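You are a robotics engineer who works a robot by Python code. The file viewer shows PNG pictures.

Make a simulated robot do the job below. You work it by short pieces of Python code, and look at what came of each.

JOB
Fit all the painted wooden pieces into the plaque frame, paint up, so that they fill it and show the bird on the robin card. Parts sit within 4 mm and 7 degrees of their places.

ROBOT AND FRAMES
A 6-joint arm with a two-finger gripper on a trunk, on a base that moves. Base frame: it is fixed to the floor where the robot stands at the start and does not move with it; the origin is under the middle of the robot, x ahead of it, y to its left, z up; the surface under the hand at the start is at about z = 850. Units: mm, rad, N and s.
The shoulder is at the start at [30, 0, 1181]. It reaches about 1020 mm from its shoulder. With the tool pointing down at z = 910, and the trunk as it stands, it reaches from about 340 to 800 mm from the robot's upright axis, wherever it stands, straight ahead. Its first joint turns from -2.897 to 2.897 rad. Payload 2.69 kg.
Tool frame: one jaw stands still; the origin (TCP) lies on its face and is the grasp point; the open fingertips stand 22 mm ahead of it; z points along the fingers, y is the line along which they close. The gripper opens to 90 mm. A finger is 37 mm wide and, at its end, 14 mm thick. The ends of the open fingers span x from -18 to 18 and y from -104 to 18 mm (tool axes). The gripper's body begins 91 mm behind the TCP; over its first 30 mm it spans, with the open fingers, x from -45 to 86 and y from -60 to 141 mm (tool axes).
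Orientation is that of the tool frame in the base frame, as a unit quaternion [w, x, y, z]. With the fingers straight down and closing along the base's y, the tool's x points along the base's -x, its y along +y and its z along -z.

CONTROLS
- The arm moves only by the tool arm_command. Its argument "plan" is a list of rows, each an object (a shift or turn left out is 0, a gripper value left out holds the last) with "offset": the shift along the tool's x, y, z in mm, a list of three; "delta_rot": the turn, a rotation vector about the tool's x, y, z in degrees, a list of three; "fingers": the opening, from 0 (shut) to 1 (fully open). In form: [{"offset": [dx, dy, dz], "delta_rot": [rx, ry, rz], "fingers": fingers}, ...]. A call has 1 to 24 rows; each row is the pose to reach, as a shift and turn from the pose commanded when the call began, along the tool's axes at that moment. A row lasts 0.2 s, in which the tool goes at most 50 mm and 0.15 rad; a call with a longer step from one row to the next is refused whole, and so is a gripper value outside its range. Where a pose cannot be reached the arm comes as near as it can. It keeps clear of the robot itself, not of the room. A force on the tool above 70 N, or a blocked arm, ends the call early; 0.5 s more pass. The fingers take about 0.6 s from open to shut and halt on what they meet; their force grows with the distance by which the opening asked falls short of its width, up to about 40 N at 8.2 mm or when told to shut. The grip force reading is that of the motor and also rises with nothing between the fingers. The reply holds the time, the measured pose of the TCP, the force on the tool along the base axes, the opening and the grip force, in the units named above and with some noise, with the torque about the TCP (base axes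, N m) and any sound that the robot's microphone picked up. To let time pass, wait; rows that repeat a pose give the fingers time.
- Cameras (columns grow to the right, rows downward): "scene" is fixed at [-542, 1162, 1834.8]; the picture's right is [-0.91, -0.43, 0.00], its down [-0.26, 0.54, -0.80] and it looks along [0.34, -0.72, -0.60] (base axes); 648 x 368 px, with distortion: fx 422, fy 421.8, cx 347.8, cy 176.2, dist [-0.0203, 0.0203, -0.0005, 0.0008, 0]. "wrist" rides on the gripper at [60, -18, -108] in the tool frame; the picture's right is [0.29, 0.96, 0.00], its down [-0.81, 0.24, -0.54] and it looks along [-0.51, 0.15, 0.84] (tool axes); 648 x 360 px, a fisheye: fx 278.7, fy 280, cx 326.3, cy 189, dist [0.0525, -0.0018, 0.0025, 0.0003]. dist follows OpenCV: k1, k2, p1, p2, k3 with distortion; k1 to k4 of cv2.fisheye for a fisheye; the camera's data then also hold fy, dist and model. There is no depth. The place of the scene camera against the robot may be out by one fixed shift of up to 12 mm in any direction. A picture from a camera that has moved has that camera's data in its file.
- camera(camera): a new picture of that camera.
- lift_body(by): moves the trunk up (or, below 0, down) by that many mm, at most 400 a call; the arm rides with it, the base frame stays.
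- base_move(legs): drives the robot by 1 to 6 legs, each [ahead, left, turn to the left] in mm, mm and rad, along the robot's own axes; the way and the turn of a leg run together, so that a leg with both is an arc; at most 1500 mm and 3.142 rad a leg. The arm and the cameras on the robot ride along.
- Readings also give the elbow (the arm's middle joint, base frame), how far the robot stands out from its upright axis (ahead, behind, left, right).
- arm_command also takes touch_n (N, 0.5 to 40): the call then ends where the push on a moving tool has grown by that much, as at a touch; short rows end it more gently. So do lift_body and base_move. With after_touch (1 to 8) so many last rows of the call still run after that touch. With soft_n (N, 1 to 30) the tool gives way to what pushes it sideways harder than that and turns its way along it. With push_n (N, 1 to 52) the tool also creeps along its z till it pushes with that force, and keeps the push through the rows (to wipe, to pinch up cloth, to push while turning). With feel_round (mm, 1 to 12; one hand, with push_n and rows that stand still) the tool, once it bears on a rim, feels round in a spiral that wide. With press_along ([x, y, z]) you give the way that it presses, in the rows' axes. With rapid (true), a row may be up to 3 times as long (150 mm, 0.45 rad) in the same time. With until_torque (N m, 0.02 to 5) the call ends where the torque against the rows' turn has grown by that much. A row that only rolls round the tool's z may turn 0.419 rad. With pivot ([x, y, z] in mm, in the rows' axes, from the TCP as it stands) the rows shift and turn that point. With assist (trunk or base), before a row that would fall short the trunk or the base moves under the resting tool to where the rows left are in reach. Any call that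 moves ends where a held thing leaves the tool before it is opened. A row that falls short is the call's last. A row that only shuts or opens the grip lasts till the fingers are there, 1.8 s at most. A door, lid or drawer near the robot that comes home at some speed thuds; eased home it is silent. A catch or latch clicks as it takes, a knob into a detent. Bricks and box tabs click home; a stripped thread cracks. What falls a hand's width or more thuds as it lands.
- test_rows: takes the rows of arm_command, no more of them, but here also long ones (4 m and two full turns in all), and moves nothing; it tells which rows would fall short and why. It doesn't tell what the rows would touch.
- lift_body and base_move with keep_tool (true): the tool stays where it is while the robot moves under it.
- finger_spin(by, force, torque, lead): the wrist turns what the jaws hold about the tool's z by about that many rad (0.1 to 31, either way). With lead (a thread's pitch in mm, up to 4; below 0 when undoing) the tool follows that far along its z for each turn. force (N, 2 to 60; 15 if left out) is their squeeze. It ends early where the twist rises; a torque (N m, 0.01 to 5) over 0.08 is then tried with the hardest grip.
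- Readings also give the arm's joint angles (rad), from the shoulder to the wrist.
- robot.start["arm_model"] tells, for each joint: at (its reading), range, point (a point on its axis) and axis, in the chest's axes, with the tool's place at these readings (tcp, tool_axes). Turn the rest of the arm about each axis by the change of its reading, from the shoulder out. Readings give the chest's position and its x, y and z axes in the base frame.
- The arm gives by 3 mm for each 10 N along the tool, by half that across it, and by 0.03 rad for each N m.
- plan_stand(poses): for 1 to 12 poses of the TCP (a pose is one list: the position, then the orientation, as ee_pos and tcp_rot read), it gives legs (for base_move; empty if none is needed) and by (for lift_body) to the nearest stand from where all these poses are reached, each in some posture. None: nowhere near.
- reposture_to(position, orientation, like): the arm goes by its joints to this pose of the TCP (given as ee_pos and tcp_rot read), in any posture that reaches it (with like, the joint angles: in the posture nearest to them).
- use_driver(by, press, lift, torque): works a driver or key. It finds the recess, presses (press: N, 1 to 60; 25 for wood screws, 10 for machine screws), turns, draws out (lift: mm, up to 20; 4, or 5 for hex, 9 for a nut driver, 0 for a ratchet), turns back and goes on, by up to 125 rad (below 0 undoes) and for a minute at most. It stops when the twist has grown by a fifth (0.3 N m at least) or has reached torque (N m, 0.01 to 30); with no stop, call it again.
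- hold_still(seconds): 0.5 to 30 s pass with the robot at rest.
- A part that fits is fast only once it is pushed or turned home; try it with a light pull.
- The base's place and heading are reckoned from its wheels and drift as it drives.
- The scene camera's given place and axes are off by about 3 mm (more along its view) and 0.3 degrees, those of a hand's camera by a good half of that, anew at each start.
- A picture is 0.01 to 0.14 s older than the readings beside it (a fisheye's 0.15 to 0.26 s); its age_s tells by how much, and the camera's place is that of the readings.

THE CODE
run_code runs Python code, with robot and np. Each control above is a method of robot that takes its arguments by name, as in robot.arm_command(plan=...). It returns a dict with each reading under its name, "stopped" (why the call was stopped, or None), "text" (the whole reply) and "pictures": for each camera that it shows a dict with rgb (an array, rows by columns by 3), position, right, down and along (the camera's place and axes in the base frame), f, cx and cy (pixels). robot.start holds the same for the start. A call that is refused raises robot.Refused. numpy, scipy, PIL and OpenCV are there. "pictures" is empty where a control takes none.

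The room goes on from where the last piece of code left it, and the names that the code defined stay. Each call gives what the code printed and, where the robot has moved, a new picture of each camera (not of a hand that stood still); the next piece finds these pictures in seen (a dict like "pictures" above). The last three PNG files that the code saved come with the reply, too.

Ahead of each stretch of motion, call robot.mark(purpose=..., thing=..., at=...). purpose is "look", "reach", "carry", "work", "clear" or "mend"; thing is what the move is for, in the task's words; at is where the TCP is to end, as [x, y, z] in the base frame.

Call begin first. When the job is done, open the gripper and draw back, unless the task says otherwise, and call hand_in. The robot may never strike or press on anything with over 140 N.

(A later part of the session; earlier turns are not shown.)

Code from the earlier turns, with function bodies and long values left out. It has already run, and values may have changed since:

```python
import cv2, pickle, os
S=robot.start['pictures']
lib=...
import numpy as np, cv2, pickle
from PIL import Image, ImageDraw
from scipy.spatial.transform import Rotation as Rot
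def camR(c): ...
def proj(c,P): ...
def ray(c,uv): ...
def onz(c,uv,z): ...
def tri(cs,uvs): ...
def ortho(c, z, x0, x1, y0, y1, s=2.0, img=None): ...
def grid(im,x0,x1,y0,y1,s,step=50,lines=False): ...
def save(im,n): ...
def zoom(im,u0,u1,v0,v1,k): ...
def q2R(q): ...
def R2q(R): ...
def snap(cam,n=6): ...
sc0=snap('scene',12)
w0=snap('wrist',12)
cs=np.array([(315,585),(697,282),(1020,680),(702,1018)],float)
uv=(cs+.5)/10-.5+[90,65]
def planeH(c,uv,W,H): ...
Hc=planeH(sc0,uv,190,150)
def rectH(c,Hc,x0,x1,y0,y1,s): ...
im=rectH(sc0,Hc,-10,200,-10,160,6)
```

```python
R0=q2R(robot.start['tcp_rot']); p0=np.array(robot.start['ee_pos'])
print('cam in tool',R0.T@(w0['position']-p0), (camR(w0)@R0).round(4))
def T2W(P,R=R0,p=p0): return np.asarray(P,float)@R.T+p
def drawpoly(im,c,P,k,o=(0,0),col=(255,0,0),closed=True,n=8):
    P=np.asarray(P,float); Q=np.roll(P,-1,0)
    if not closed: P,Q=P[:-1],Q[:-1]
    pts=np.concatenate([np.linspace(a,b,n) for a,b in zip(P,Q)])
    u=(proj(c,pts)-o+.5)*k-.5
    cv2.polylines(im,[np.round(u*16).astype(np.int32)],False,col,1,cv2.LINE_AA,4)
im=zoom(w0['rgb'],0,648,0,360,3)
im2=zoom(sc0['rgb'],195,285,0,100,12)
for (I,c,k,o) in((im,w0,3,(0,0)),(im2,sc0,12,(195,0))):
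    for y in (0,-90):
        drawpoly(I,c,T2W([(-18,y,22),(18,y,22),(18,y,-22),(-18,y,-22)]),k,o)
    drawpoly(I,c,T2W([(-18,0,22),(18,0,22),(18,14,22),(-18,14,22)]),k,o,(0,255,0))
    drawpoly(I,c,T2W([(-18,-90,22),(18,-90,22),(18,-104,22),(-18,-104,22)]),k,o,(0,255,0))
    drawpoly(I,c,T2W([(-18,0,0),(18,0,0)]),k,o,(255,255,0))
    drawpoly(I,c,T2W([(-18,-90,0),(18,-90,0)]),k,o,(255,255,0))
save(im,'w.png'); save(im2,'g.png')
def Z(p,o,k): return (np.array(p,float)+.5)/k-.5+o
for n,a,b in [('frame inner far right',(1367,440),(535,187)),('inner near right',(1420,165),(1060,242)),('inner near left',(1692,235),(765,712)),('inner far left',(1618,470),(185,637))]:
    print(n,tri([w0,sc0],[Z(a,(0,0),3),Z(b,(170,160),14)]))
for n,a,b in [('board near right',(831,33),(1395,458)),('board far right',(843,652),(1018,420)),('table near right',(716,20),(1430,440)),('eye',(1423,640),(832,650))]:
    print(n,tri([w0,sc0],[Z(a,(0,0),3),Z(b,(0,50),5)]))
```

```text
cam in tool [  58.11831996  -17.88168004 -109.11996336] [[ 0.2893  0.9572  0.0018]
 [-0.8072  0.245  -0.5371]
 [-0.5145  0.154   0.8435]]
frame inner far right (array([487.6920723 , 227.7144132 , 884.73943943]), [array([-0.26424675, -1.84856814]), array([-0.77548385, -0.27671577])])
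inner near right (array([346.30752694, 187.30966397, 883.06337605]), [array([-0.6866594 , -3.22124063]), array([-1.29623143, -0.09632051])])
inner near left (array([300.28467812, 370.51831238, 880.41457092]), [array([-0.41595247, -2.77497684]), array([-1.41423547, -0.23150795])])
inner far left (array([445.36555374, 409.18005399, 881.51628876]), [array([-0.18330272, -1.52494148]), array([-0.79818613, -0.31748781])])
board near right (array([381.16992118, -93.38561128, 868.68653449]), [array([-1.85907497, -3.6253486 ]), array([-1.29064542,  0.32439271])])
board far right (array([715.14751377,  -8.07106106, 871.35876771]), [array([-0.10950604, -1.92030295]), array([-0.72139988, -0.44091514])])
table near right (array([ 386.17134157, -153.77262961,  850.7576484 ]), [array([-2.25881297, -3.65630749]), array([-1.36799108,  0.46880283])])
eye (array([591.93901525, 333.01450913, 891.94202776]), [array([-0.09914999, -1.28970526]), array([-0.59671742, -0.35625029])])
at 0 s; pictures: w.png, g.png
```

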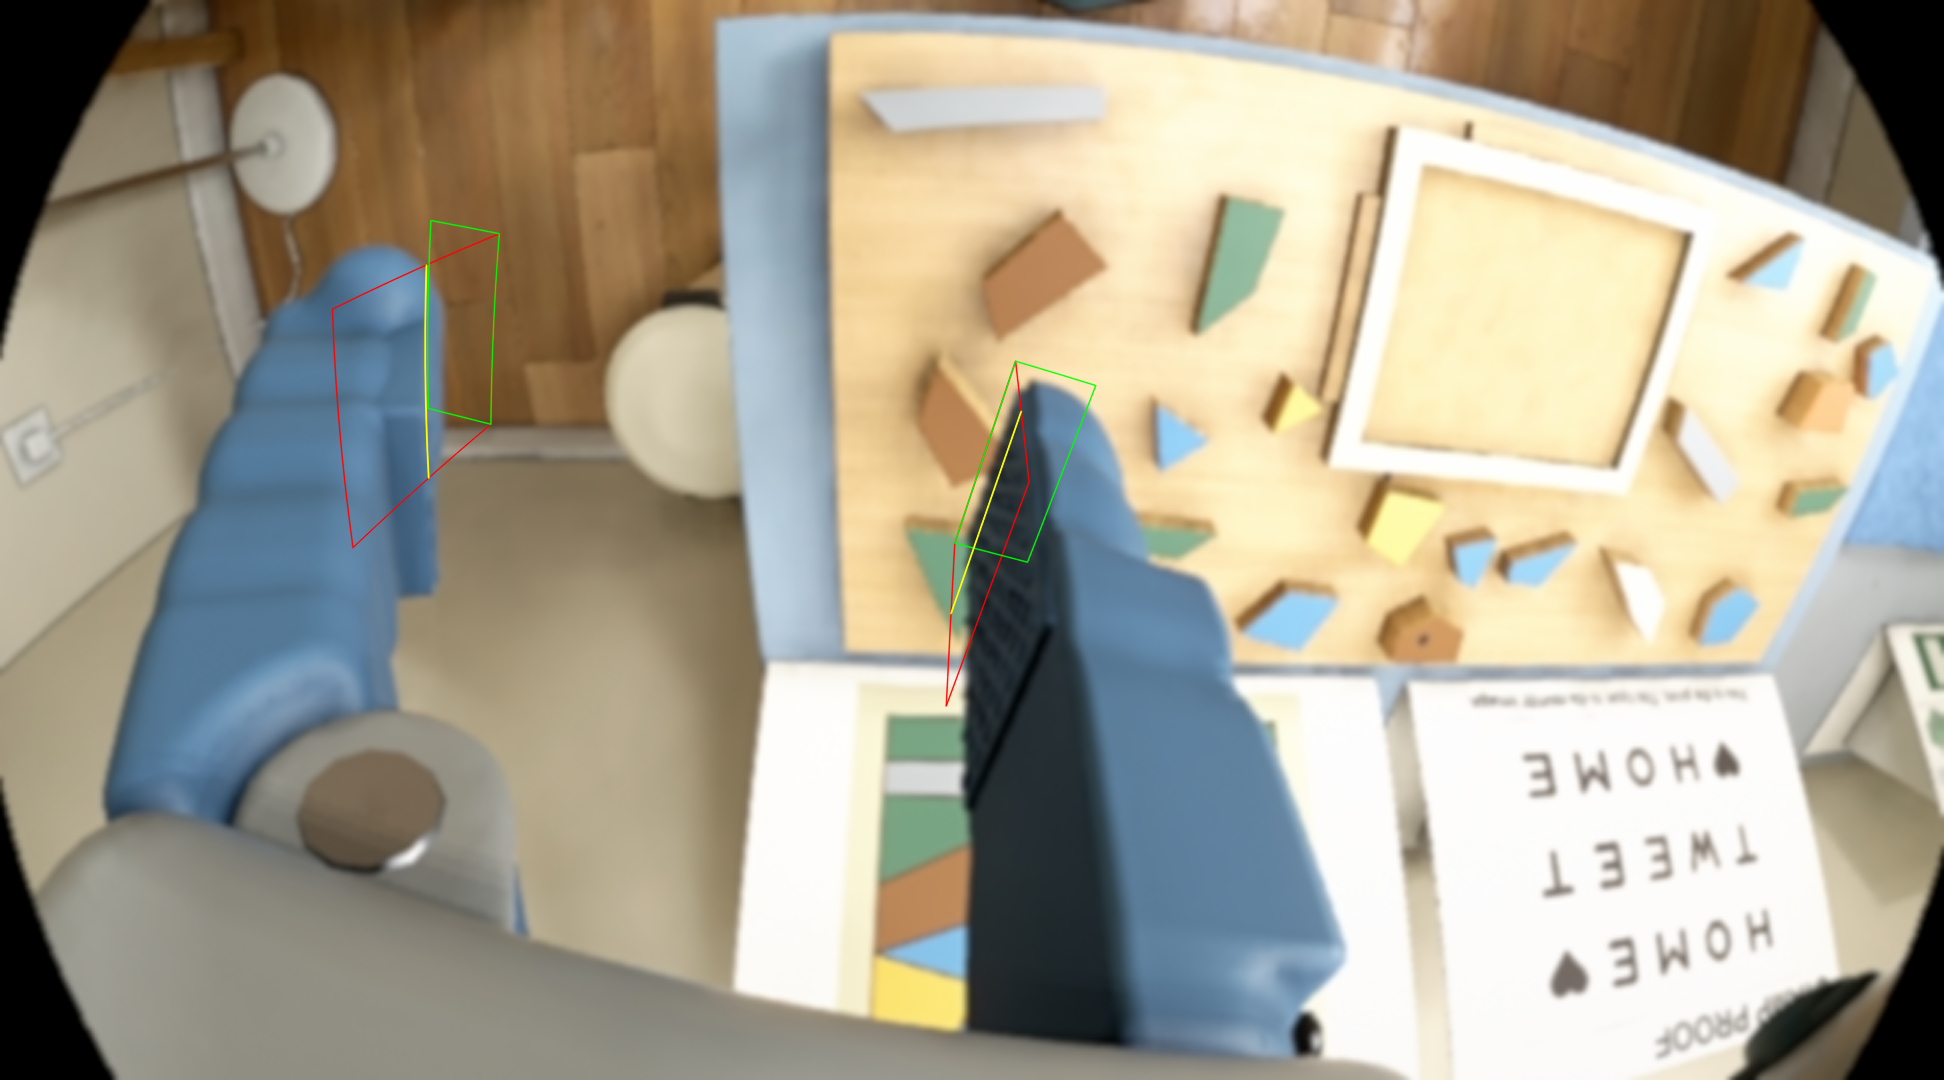

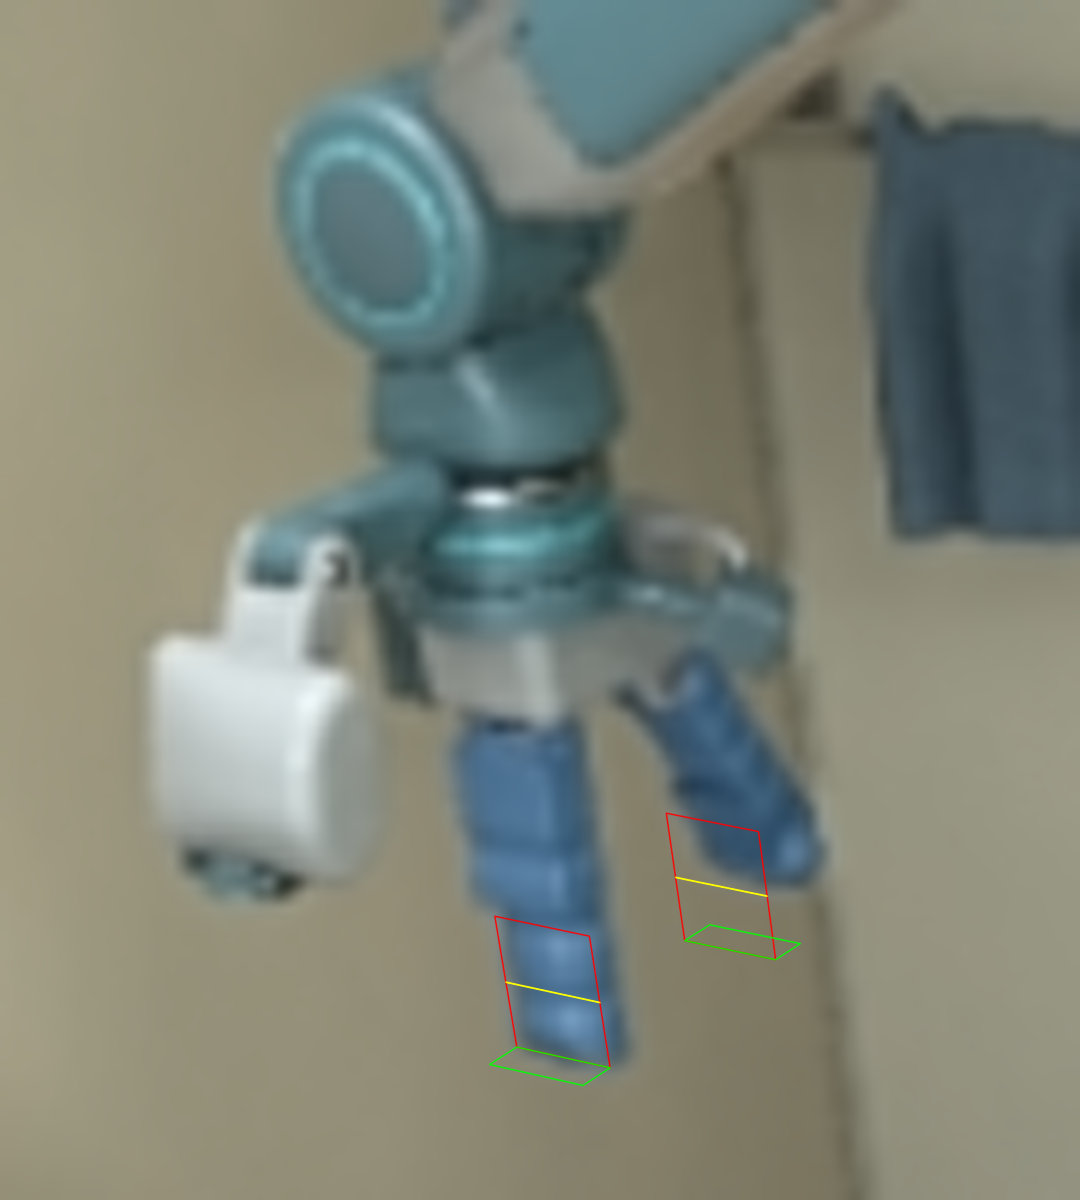

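```python
lib2=r'''
from scipy.spatial.transform import Slerp
RD=np.array([[-1,0,0],[0,1,0],[0,0,-1.]])
def Rz(a): return Rot.from_euler('z',a).as_matrix()
def Ryaw(deg): return Rz(np.radians(deg))@RD
def yawof(R):
    M=R@RD.T; return np.degrees(np.arctan2(M[1,0]-M[0,1],M[0,0]+M[1,1]))
def wrap(a): return (a+180)%360-180
def rows_from(poses,p,R,fing=None):
    rows=[]
    for i,(pp,RR) in enumerate(poses):
        r={'offset':[float(x) for x in R.T@(np.asarray(pp)-p)],'delta_rot':[float(x) for x in np.degrees(Rot.from_matrix(R.T@RR).as_rotvec())]}
        if fing is not None and fing[i] is not None: r['fingers']=float(fing[i])
        rows.append(r)
    return rows
'''
open('lib2.py','w').write(lib2); exec(lib2)
ST={'p':np.array(robot.start['ee_pos']),'R':q2R(robot.start['tcp_rot']),'r':robot.start,'f':1.0}
LOG=[]
def upd(r,show=True):
    ST['p']=np.array(r['ee_pos'],float); ST['R']=q2R(r['tcp_rot']); ST['r']=r
    LOG.append({k:v for k,v in r.items() if k not in('pictures',)})
    if show:
        z=ST['R'][:,2]
        print('t',r['t'],'p',r['ee_pos'],'yaw %.2f'%yawof(ST['R']),'tilt',np.degrees(z[:2]).round(2),'F',r['contact_force'],'w',r['width'],'ff',r['finger_force'],'q7',r['joint angles'][-1],'stop',r['stopped'],[(k,r[k]) for k in r if 'sound' in k or 'heard' in k])
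    return r
def ease(n,k=0.3):
    t=np.linspace(0,1,401); v=np.minimum(1,np.minimum(t,1-t)/k); v=v*v*(3-2*v)+0.08
    s=np.concatenate([[0],np.cumsum((v[1:]+v[:-1])/2)]); s/=s[-1]
    return np.interp(np.arange(1,n+1)/n,t,s)
def line(p1,R1,n=None,f1=None):
    p0,R0=ST['p'],ST['R']; rv=Rot.from_matrix(R1@R0.T).as_rotvec()
    if n is None: n=int(np.ceil(max(np.linalg.norm(p1-p0)/30,np.linalg.norm(rv)/0.1,3)))
    s=ease(n)
    poses=[(p0+(np.asarray(p1)-p0)*a,Rot.from_rotvec(rv*a).as_matrix()@R0) for a in s]
    return rows_from(poses,p0,R0,None if f1 is None else [ST['f']+(f1-ST['f'])*a for a in s])
rows=line(np.array([355,125,1060.]),Ryaw(18))
print(robot.test_rows(plan=rows)['text'])
robot.mark(purpose='look',thing='plaque frame and painted pieces',at=[355,125,1060])
r=upd(robot.arm_command(plan=rows)); print(r['text'])
VIEWS=[w0]; w0['p']=p0; w0['R']=R0; w0['w']=89.8
def look(n=4):
    c=snap('wrist',n); c['p']=ST['p'].copy(); c['R']=ST['R'].copy(); c['w']=ST['r']['width']; c['q']=ST['r']['joint angles']; VIEWS.append(c); return c
w1=look(6)
print('cam in tool',w1['R'].T@(w1['position']-w1['p']), (camR(w1)@w1['R']).round(4), w1['sd'],w1['age_s'])
save(zoom(w1['rgb'],0,648,0,360,3),'w.png')
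```

```text
every row is in reach
t 2.7 p [356.3, 122.5, 1059.2] yaw 17.95 tilt [ 0.13 -0.1 ] F [-1.3, 0.0, 0.5] w 89.8 ff 0.0 q7 0.054 stop None []
t: 2.7
ee_pos: [356.3, 122.5, 1059.2]
tcp_rot: [0.001, -0.156, 0.988, -0.001]
contact_force: [-1.3, 0.0, 0.5]
ft_torque: [-0.01, -0.02, -0.04]
width: 89.8
finger_force: 0.0
joint angles: [-0.361, 0.133, 0.0, 2.379, -0.007, 0.628, 0.054]
elbow: [119.1, 34.6, 1577.1]
joints allow a turn about the tool's z of: [2.967, -2.967]
trunk travel left (down, up): [-250.0, 290.0]
robot x, y, heading: [0.4, 0.3, 0.003]
stands out: [416.0, 270.0, 279.0, 270.0]
chest position: [2.8, 1.5, 1181.8]
chest axes: [[1.0, 0.0, -0.0017], [0.0, 1.0, -0.0005], [0.0017, 0.0005, 1.0]]
cam in tool [  58.36352798  -17.45014903 -110.35760463] [[ 2.885e-01  9.575e-01  4.000e-04]
 [-8.077e-01  2.436e-01 -5.369e-01]
 [-5.142e-01  1.545e-01  8.436e-01]] [5.68434189e-14 1.42108547e-14 0.00000000e+00] 0.21
at 3 s; pictures: scene, wrist, w.png
```

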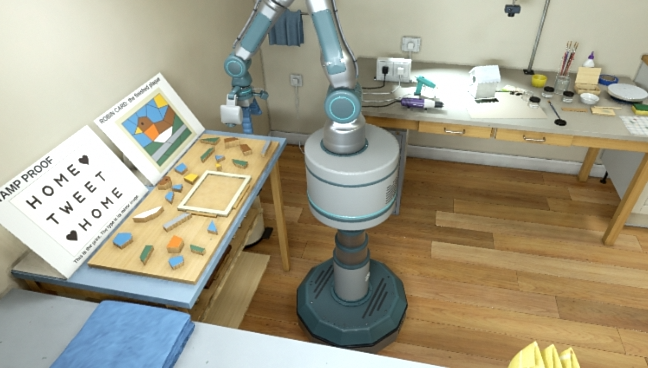

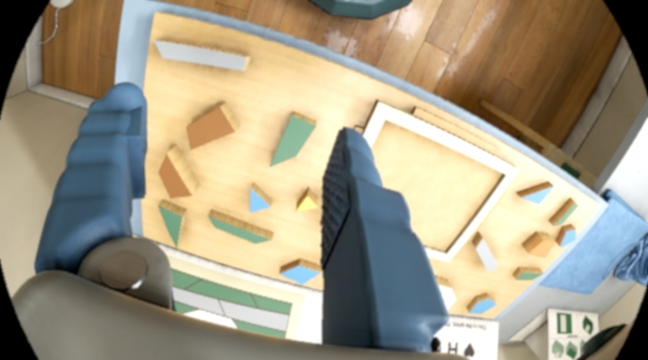

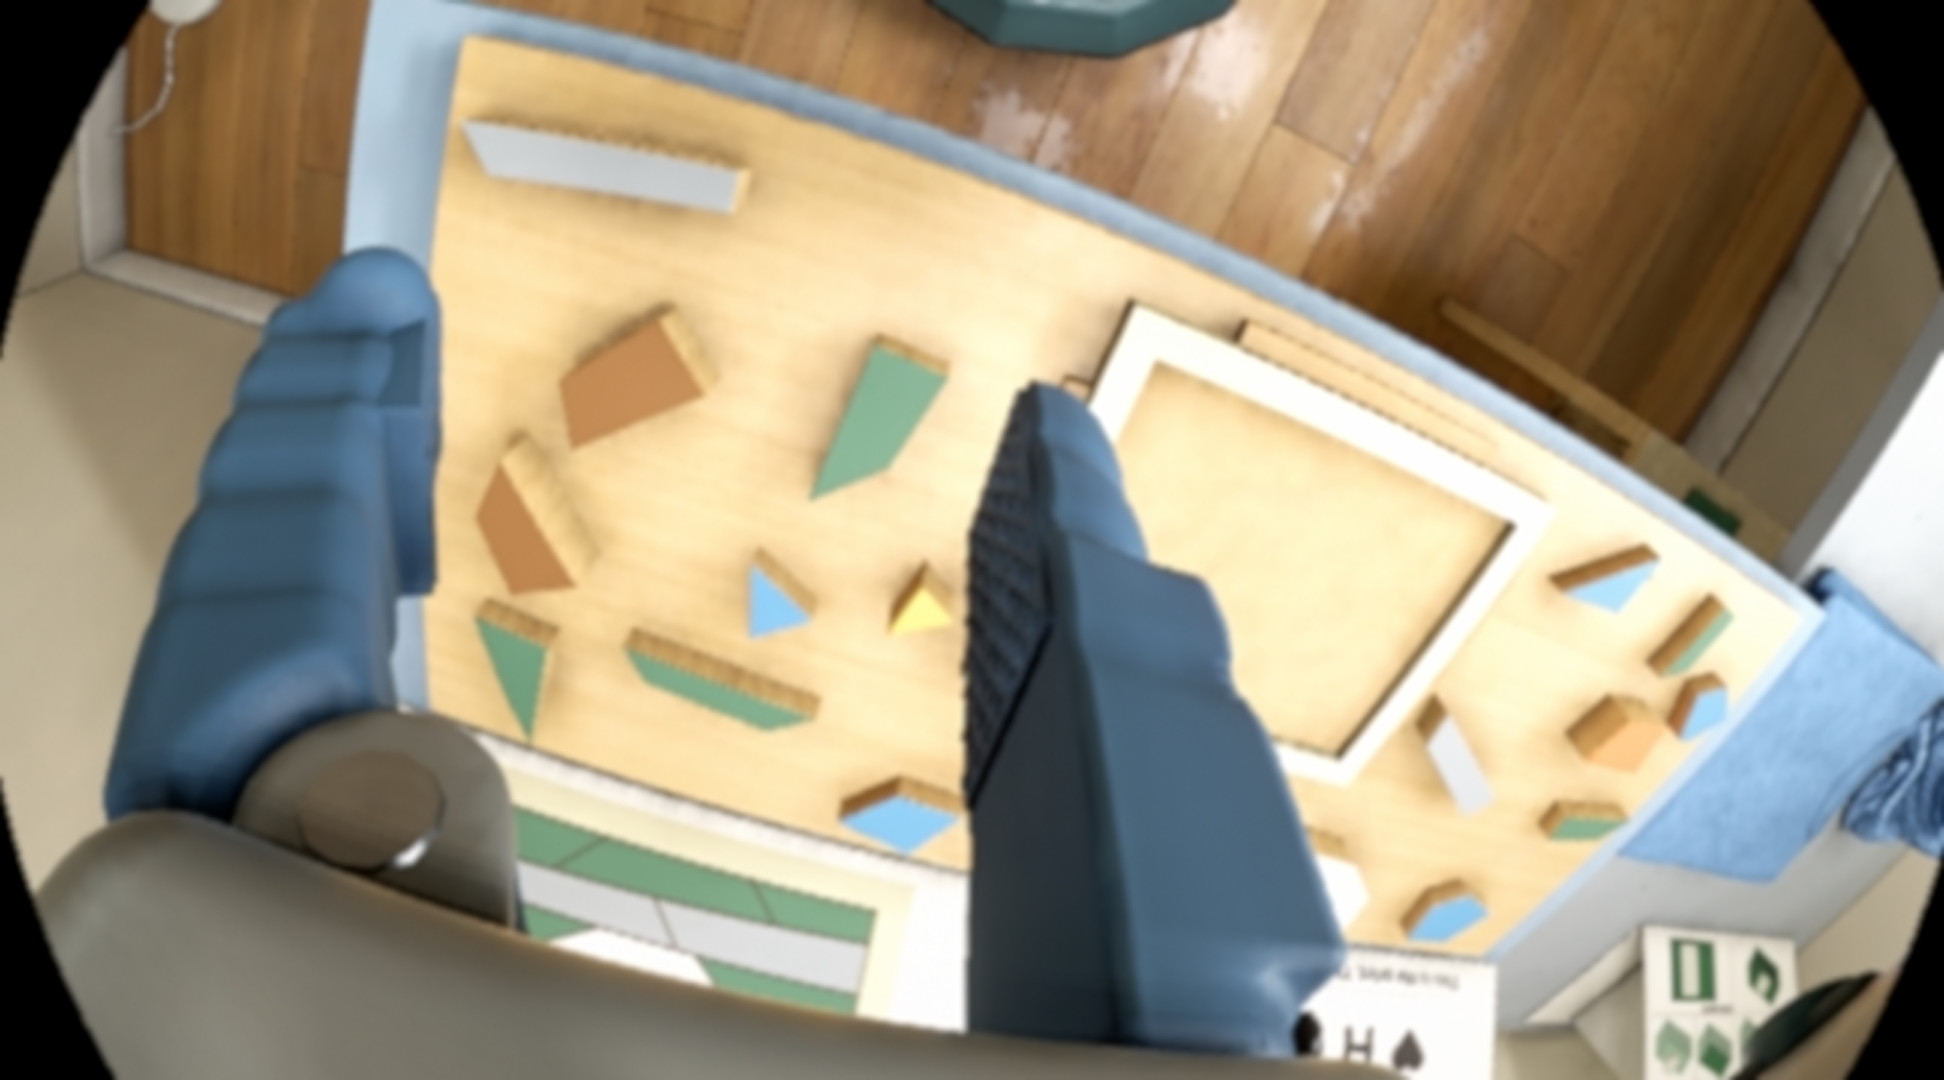

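```python
rows=line(np.array([320,420,1040.]),Ryaw(25))
print(robot.test_rows(plan=rows)['text'])
robot.mark(purpose='look',thing='plaque frame and painted pieces',at=[320,420,1040])
r=upd(robot.arm_command(plan=rows))
w2=look(6)
print('cam in tool',w2['R'].T@(w2['position']-w2['p']), (camR(w2)@w2['R']).round(4), w2['sd'],w2['age_s'])
print(r['pictures']['wrist']['position'],w2['position'])
save(zoom(w2['rgb'],0,648,0,360,3),'w.png')
```

```text
every row is in reach
t 5.2 p [318.1, 421.4, 1040.5] yaw 25.07 tilt [-0.15 -0.39] F [-0.1, 0.1, 0.2] w 89.8 ff 0.1 q7 0.539 stop None []
cam in tool [  59.22491422  -17.37419749 -108.70771268] [[ 0.2885  0.9575  0.0014]
 [-0.8079  0.2443 -0.5362]
 [-0.5138  0.1536  0.8441]] [5.68434189e-14 0.00000000e+00 2.27373675e-13] 0.213
Traceback (most recent call last):
  File "code6", line 8, in <module>
    print(r['pictures']['wrist']['position'],w2['position'])
          ~~~~~~~~~~~~~^^^^^^^^^
KeyError: 'wrist'
at 5 s; pictures: scene, wrist
```

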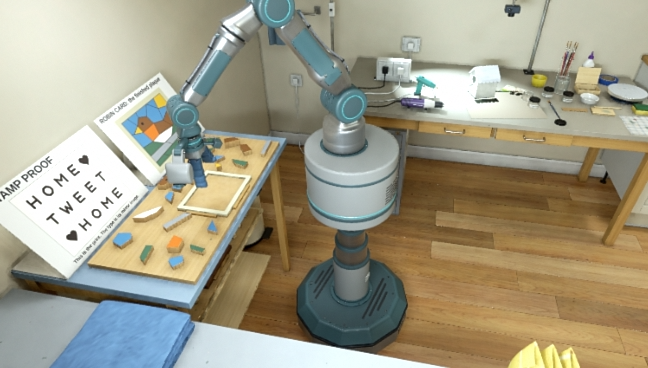

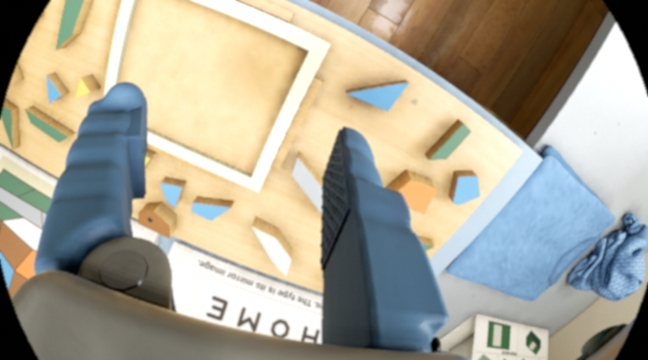

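```python
save(zoom(w2['rgb'],0,648,0,360,3),'w.png')
save(grid(ortho(w2,885,220,620,180,680,3),220,620,180,680,3,25),'o2.png')
save(grid(ortho(w1,885,320,720,-100,400,3),320,720,-100,400,3,25),'o1.png')
```

```text
at 5 s; pictures: w.png, o2.png, o1.png
```

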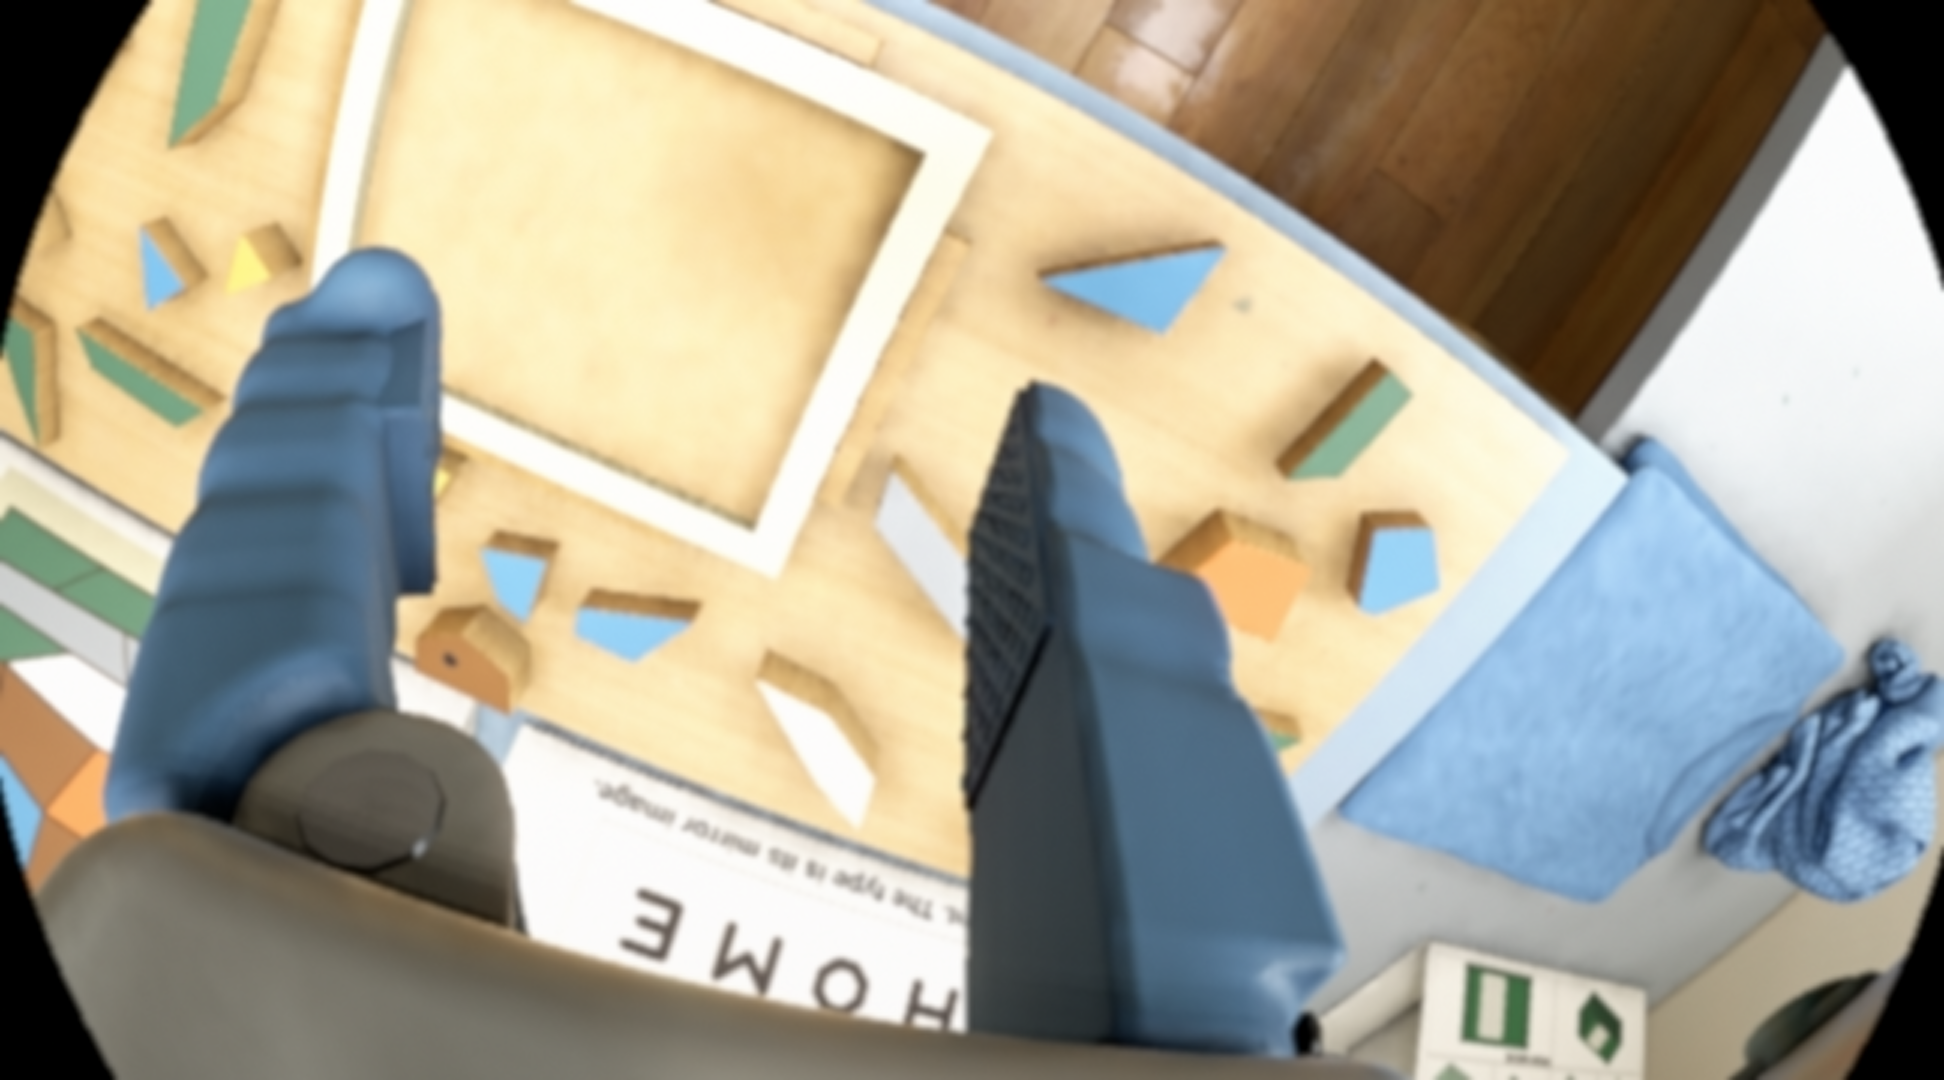

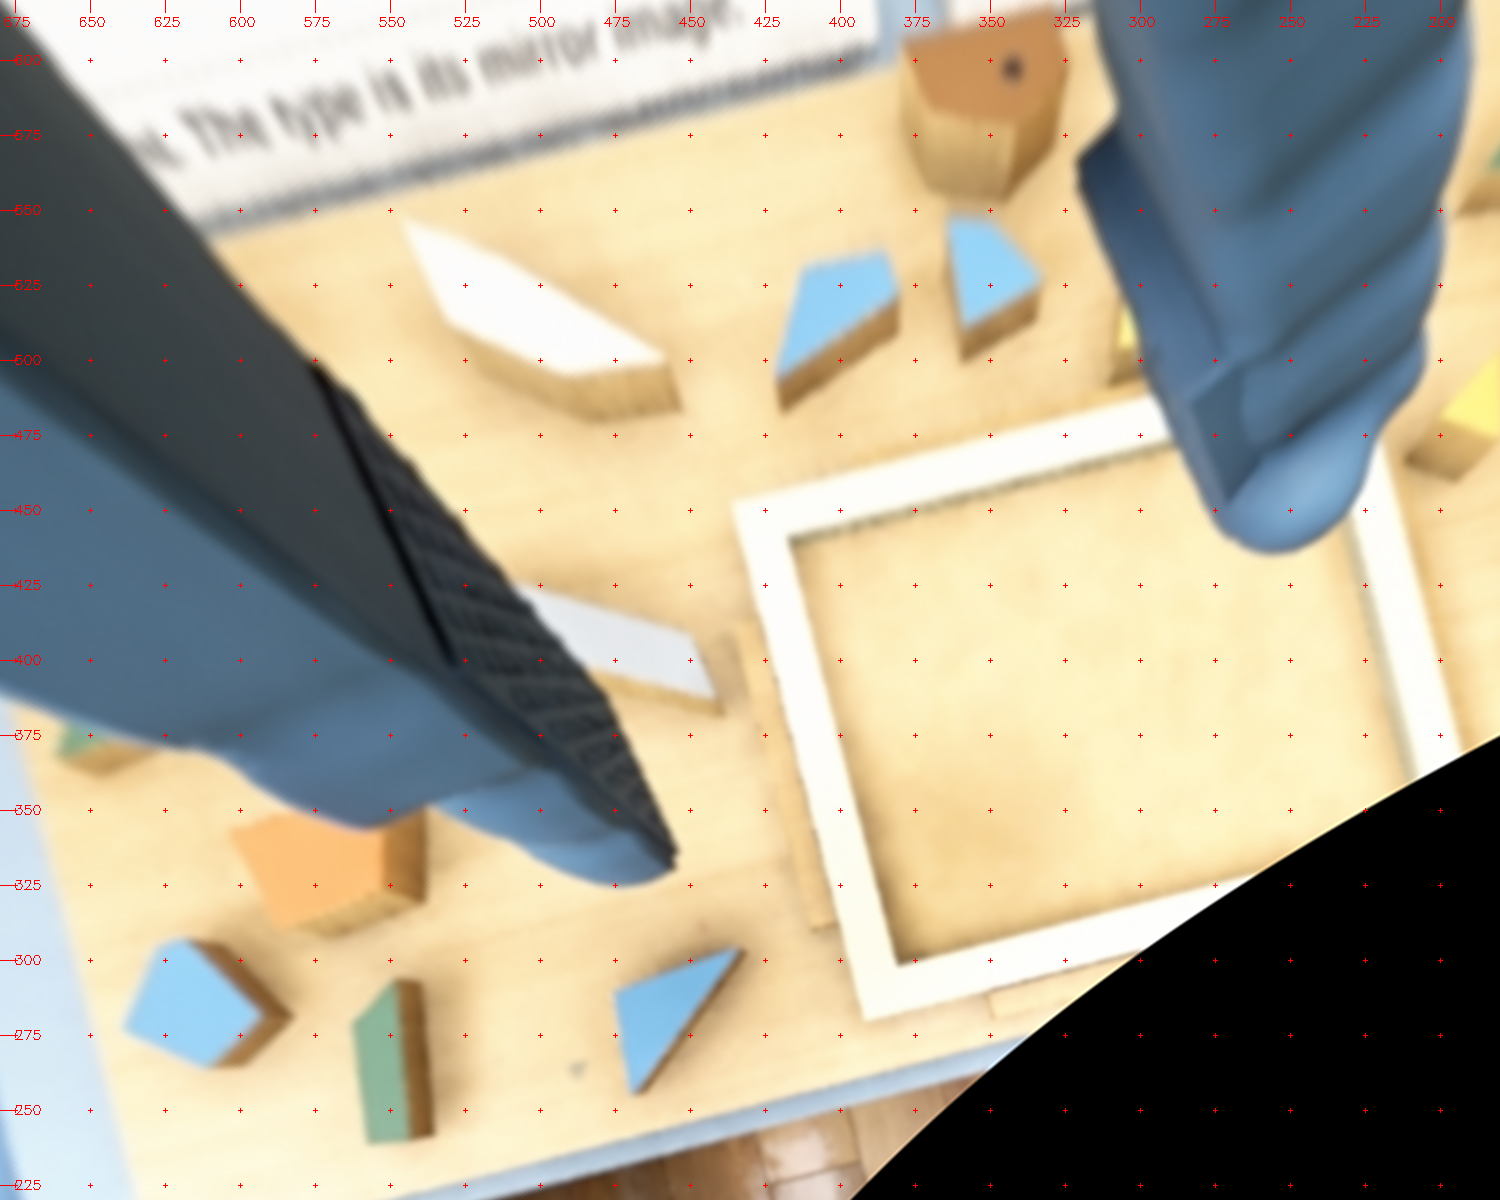

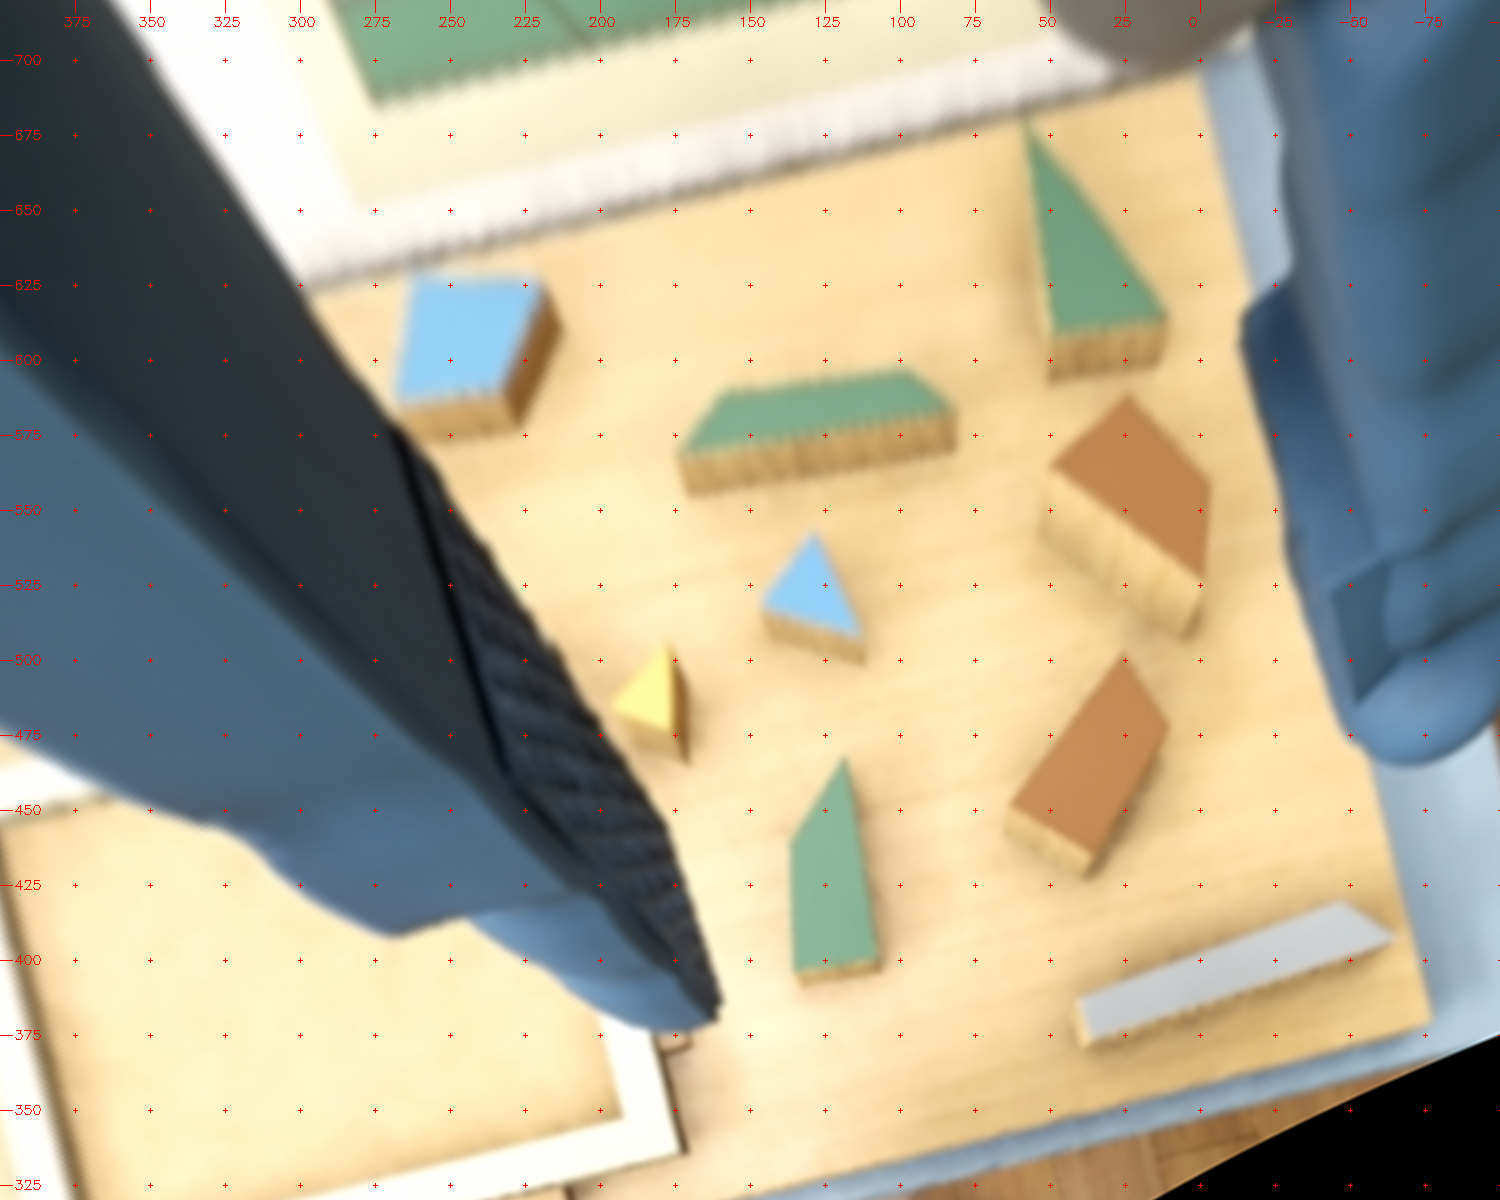

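```python
V0=dict(A0=(0,0),A1=(55,0),A2=(123,0),A3=(190,0),B0=(0,16),B1=(42,17.3),B2=(95,19),B3=(140,20.5),B4=(190,22),
C0=(0,37),C1=(72,37.3),C2=(80,37.3),C3=(115,37.4),C4=(190,37.5),D0=(0,67),D1=(43,62.5),D2=(79,64),D3=(144,57),D4=(190,77),
E1=(37,97),E2=(90,97.5),E3=(129,86),E4=(190,109),F0=(0,111),F1=(9,108),F2=(36,120),F3=(60,135),F4=(86,124),F5=(143,120),
T0=(0,150),T1=(26,150),T2=(64,150),T3=(117,150),T4=(154,150),T5=(190,150))
V0={k:np.array(v,float)*[0.97,0.96] for k,v in V0.items()}
PC=dict(g1='A0 A1 B1 B0',g2='A1 A2 B3 B1',g3='A2 A3 B4 B3',br1='B0 B2 C2 C0',br2='B2 B4 C4 C2',g4='C0 C1 D1 D0',g5='C3 C4 D4 D3',
belly='C1 C3 D3 D2 D1',breast='D1 D2 E2 E1',wing='D2 D3 E3 E2',tail='D3 D4 E4 E3',head='E1 E2 F4 F3 F2',beak='F1 E1 F2',
s1='D0 D1 E1 F0',s2='F0 F1 F2 T1 T0',s3='F2 F3 T2 T1',s4='F3 F4 T3 T2',s5='E2 E3 F5 T3 F4',s6='F5 T4 T3',s7='E3 E4 F5',sun='F5 E4 T5 T4')
PC={k:v.split() for k,v in PC.items()}
def o2w(p): return (w2,[620-p[1]/3,680-p[0]/3,885])
def o1w(p): return (w1,[720-p[1]/3,400-p[0]/3,885])
def o0w(p): return (w0,[800-p[1]/1.8,700-p[0]/1.8,865])
INIT=dict(
g1=(o2w,dict(A0=(408,1140),A1=(398,982),B1=(352,1025),B0=(368,1143))),
g2=(o1w,dict(B3=(682,452),B1=(955,412),A1=(905,370),A2=(725,392))),
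g4=(o1w,dict(C0=(878,960),C1=(846,756),D1=(790,842),D0=(795,972))),
g5=(o1w,dict(C3=(1025,122),C4=(1055,335),D4=(1165,313))),
br2=(o1w,dict(C2=(1395,938),B2=(1342,900),B4=(1078,1000),C4=(1092,1040))),
tail=(o1w,dict(E4=(1125,652),E3=(1010,805),D3=(1093,853),D4=(1168,728))),
wing=(o1w,dict(D2=(1050,466),D3=(1205,578),E3=(1212,483),E2=(1130,395))),
beak=(o1w,dict(F1=(668,645),E1=(610,707),F2=(672,732))),
s6=(o1w,dict(F5=(815,532),T4=(760,606),T3=(862,635))),
s1=(o1w,dict(D0=(412,275),D1=(395,402),E1=(500,390),F0=(542,283))),
s2=(o2w,dict(F2=(122,1030),T1=(210,1068),T0=(262,1015),F0=(185,940),F1=(158,946))),
s3=(o2w,dict(T2=(948,215),T1=(963,328),F2=(1040,280),F3=(990,217))),
s4=(o2w,dict(T3=(778,378),T2=(899,291),F3=(885,252),F4=(803,268))),
s7=(o2w,dict(E3=(632,1095),E4=(738,947),F5=(613,992))),
belly=(o2w,dict(D1=(400,215),C1=(445,322),C3=(565,376),D3=(668,358),D2=(500,252))),
head=(o2w,dict(E1=(1052,5),E2=(902,42),F4=(930,108),F3=(1015,122),F2=(1070,70))),
breast=(o2w,dict(E2=(385,788),E1=(230,832),D1=(278,928),D2=(385,885))),
sun=(o0w,dict(F5=(703,428),E4=(695,515),T5=(770,513),T4=(765,442))),
s5=(o0w,dict(F4=(120,565),E2=(160,525),E3=(128,462),F5=(55,485),T3=(52,555))),
g3=(o0w,dict(A2=(22,765),A3=(138,722),B4=(125,690),B3=(45,718))),
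br1=(o0w,dict(B0=(268,688),B2=(435,732),C2=(420,695),C0=(278,655))))
H0={k:(882 if k[0] in 'gs' else 887 if k[:2]=='br' and k!='breast' else 893) for k in PC}
def rot2(a): c,s=np.cos(a),np.sin(a); return np.array([[c,-s],[s,c]])
def rigid(A,B):
    a=A-A.mean(0); b=B-B.mean(0); th=np.arctan2((a[:,0]*b[:,1]-a[:,1]*b[:,0]).sum(),(a*b).sum())
    return th,B.mean(0)-rot2(th)@A.mean(0)
CEN={k:np.mean([V0[v] for v in PC[k]],0) for k in PC}   # fixed reference point of each piece in layout coordinates
POSE={}
for k,(fn,d) in INIT.items():
    A=np.array([V0[v]-CEN[k] for v in d]); B=[]
    for p in d.values():
        c,P=fn(p); B.append(onz(c,proj(c,np.array(P)),H0[k])[:2])
    th,t=rigid(A,np.array(B)); POSE[k]=np.array([t[0],t[1],th,H0[k]])
def inset(P,g):
    d=np.roll(P,-1,0)-P; d/=np.linalg.norm(d,axis=1)[:,None]; n=np.stack([-d[:,1],d[:,0]],1); m=np.roll(n,1,0)
    return P+g*(n+m)/(1+(n*m).sum(1))[:,None]
def place(L,pose): return np.c_[L@rot2(pose[2]).T+pose[:2],np.full(len(L),pose[3])]
GAP=0.5; V=dict(V0)
def shape(k,Vv=None,g=None): 
    Vv=V if Vv is None else Vv
    return inset(np.array([Vv[v] for v in PC[k]]),GAP if g is None else g)-CEN[k]
for i,c in enumerate([w0,w1,w2]):
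    im=zoom(c['rgb'],0,648,0,360,3)
    for k in PC: drawpoly(im,c,place(shape(k),POSE[k]),3)
    save(im,f'v{i}.png')
```

```text
at 5 s; pictures: v0.png, v1.png, v2.png
```

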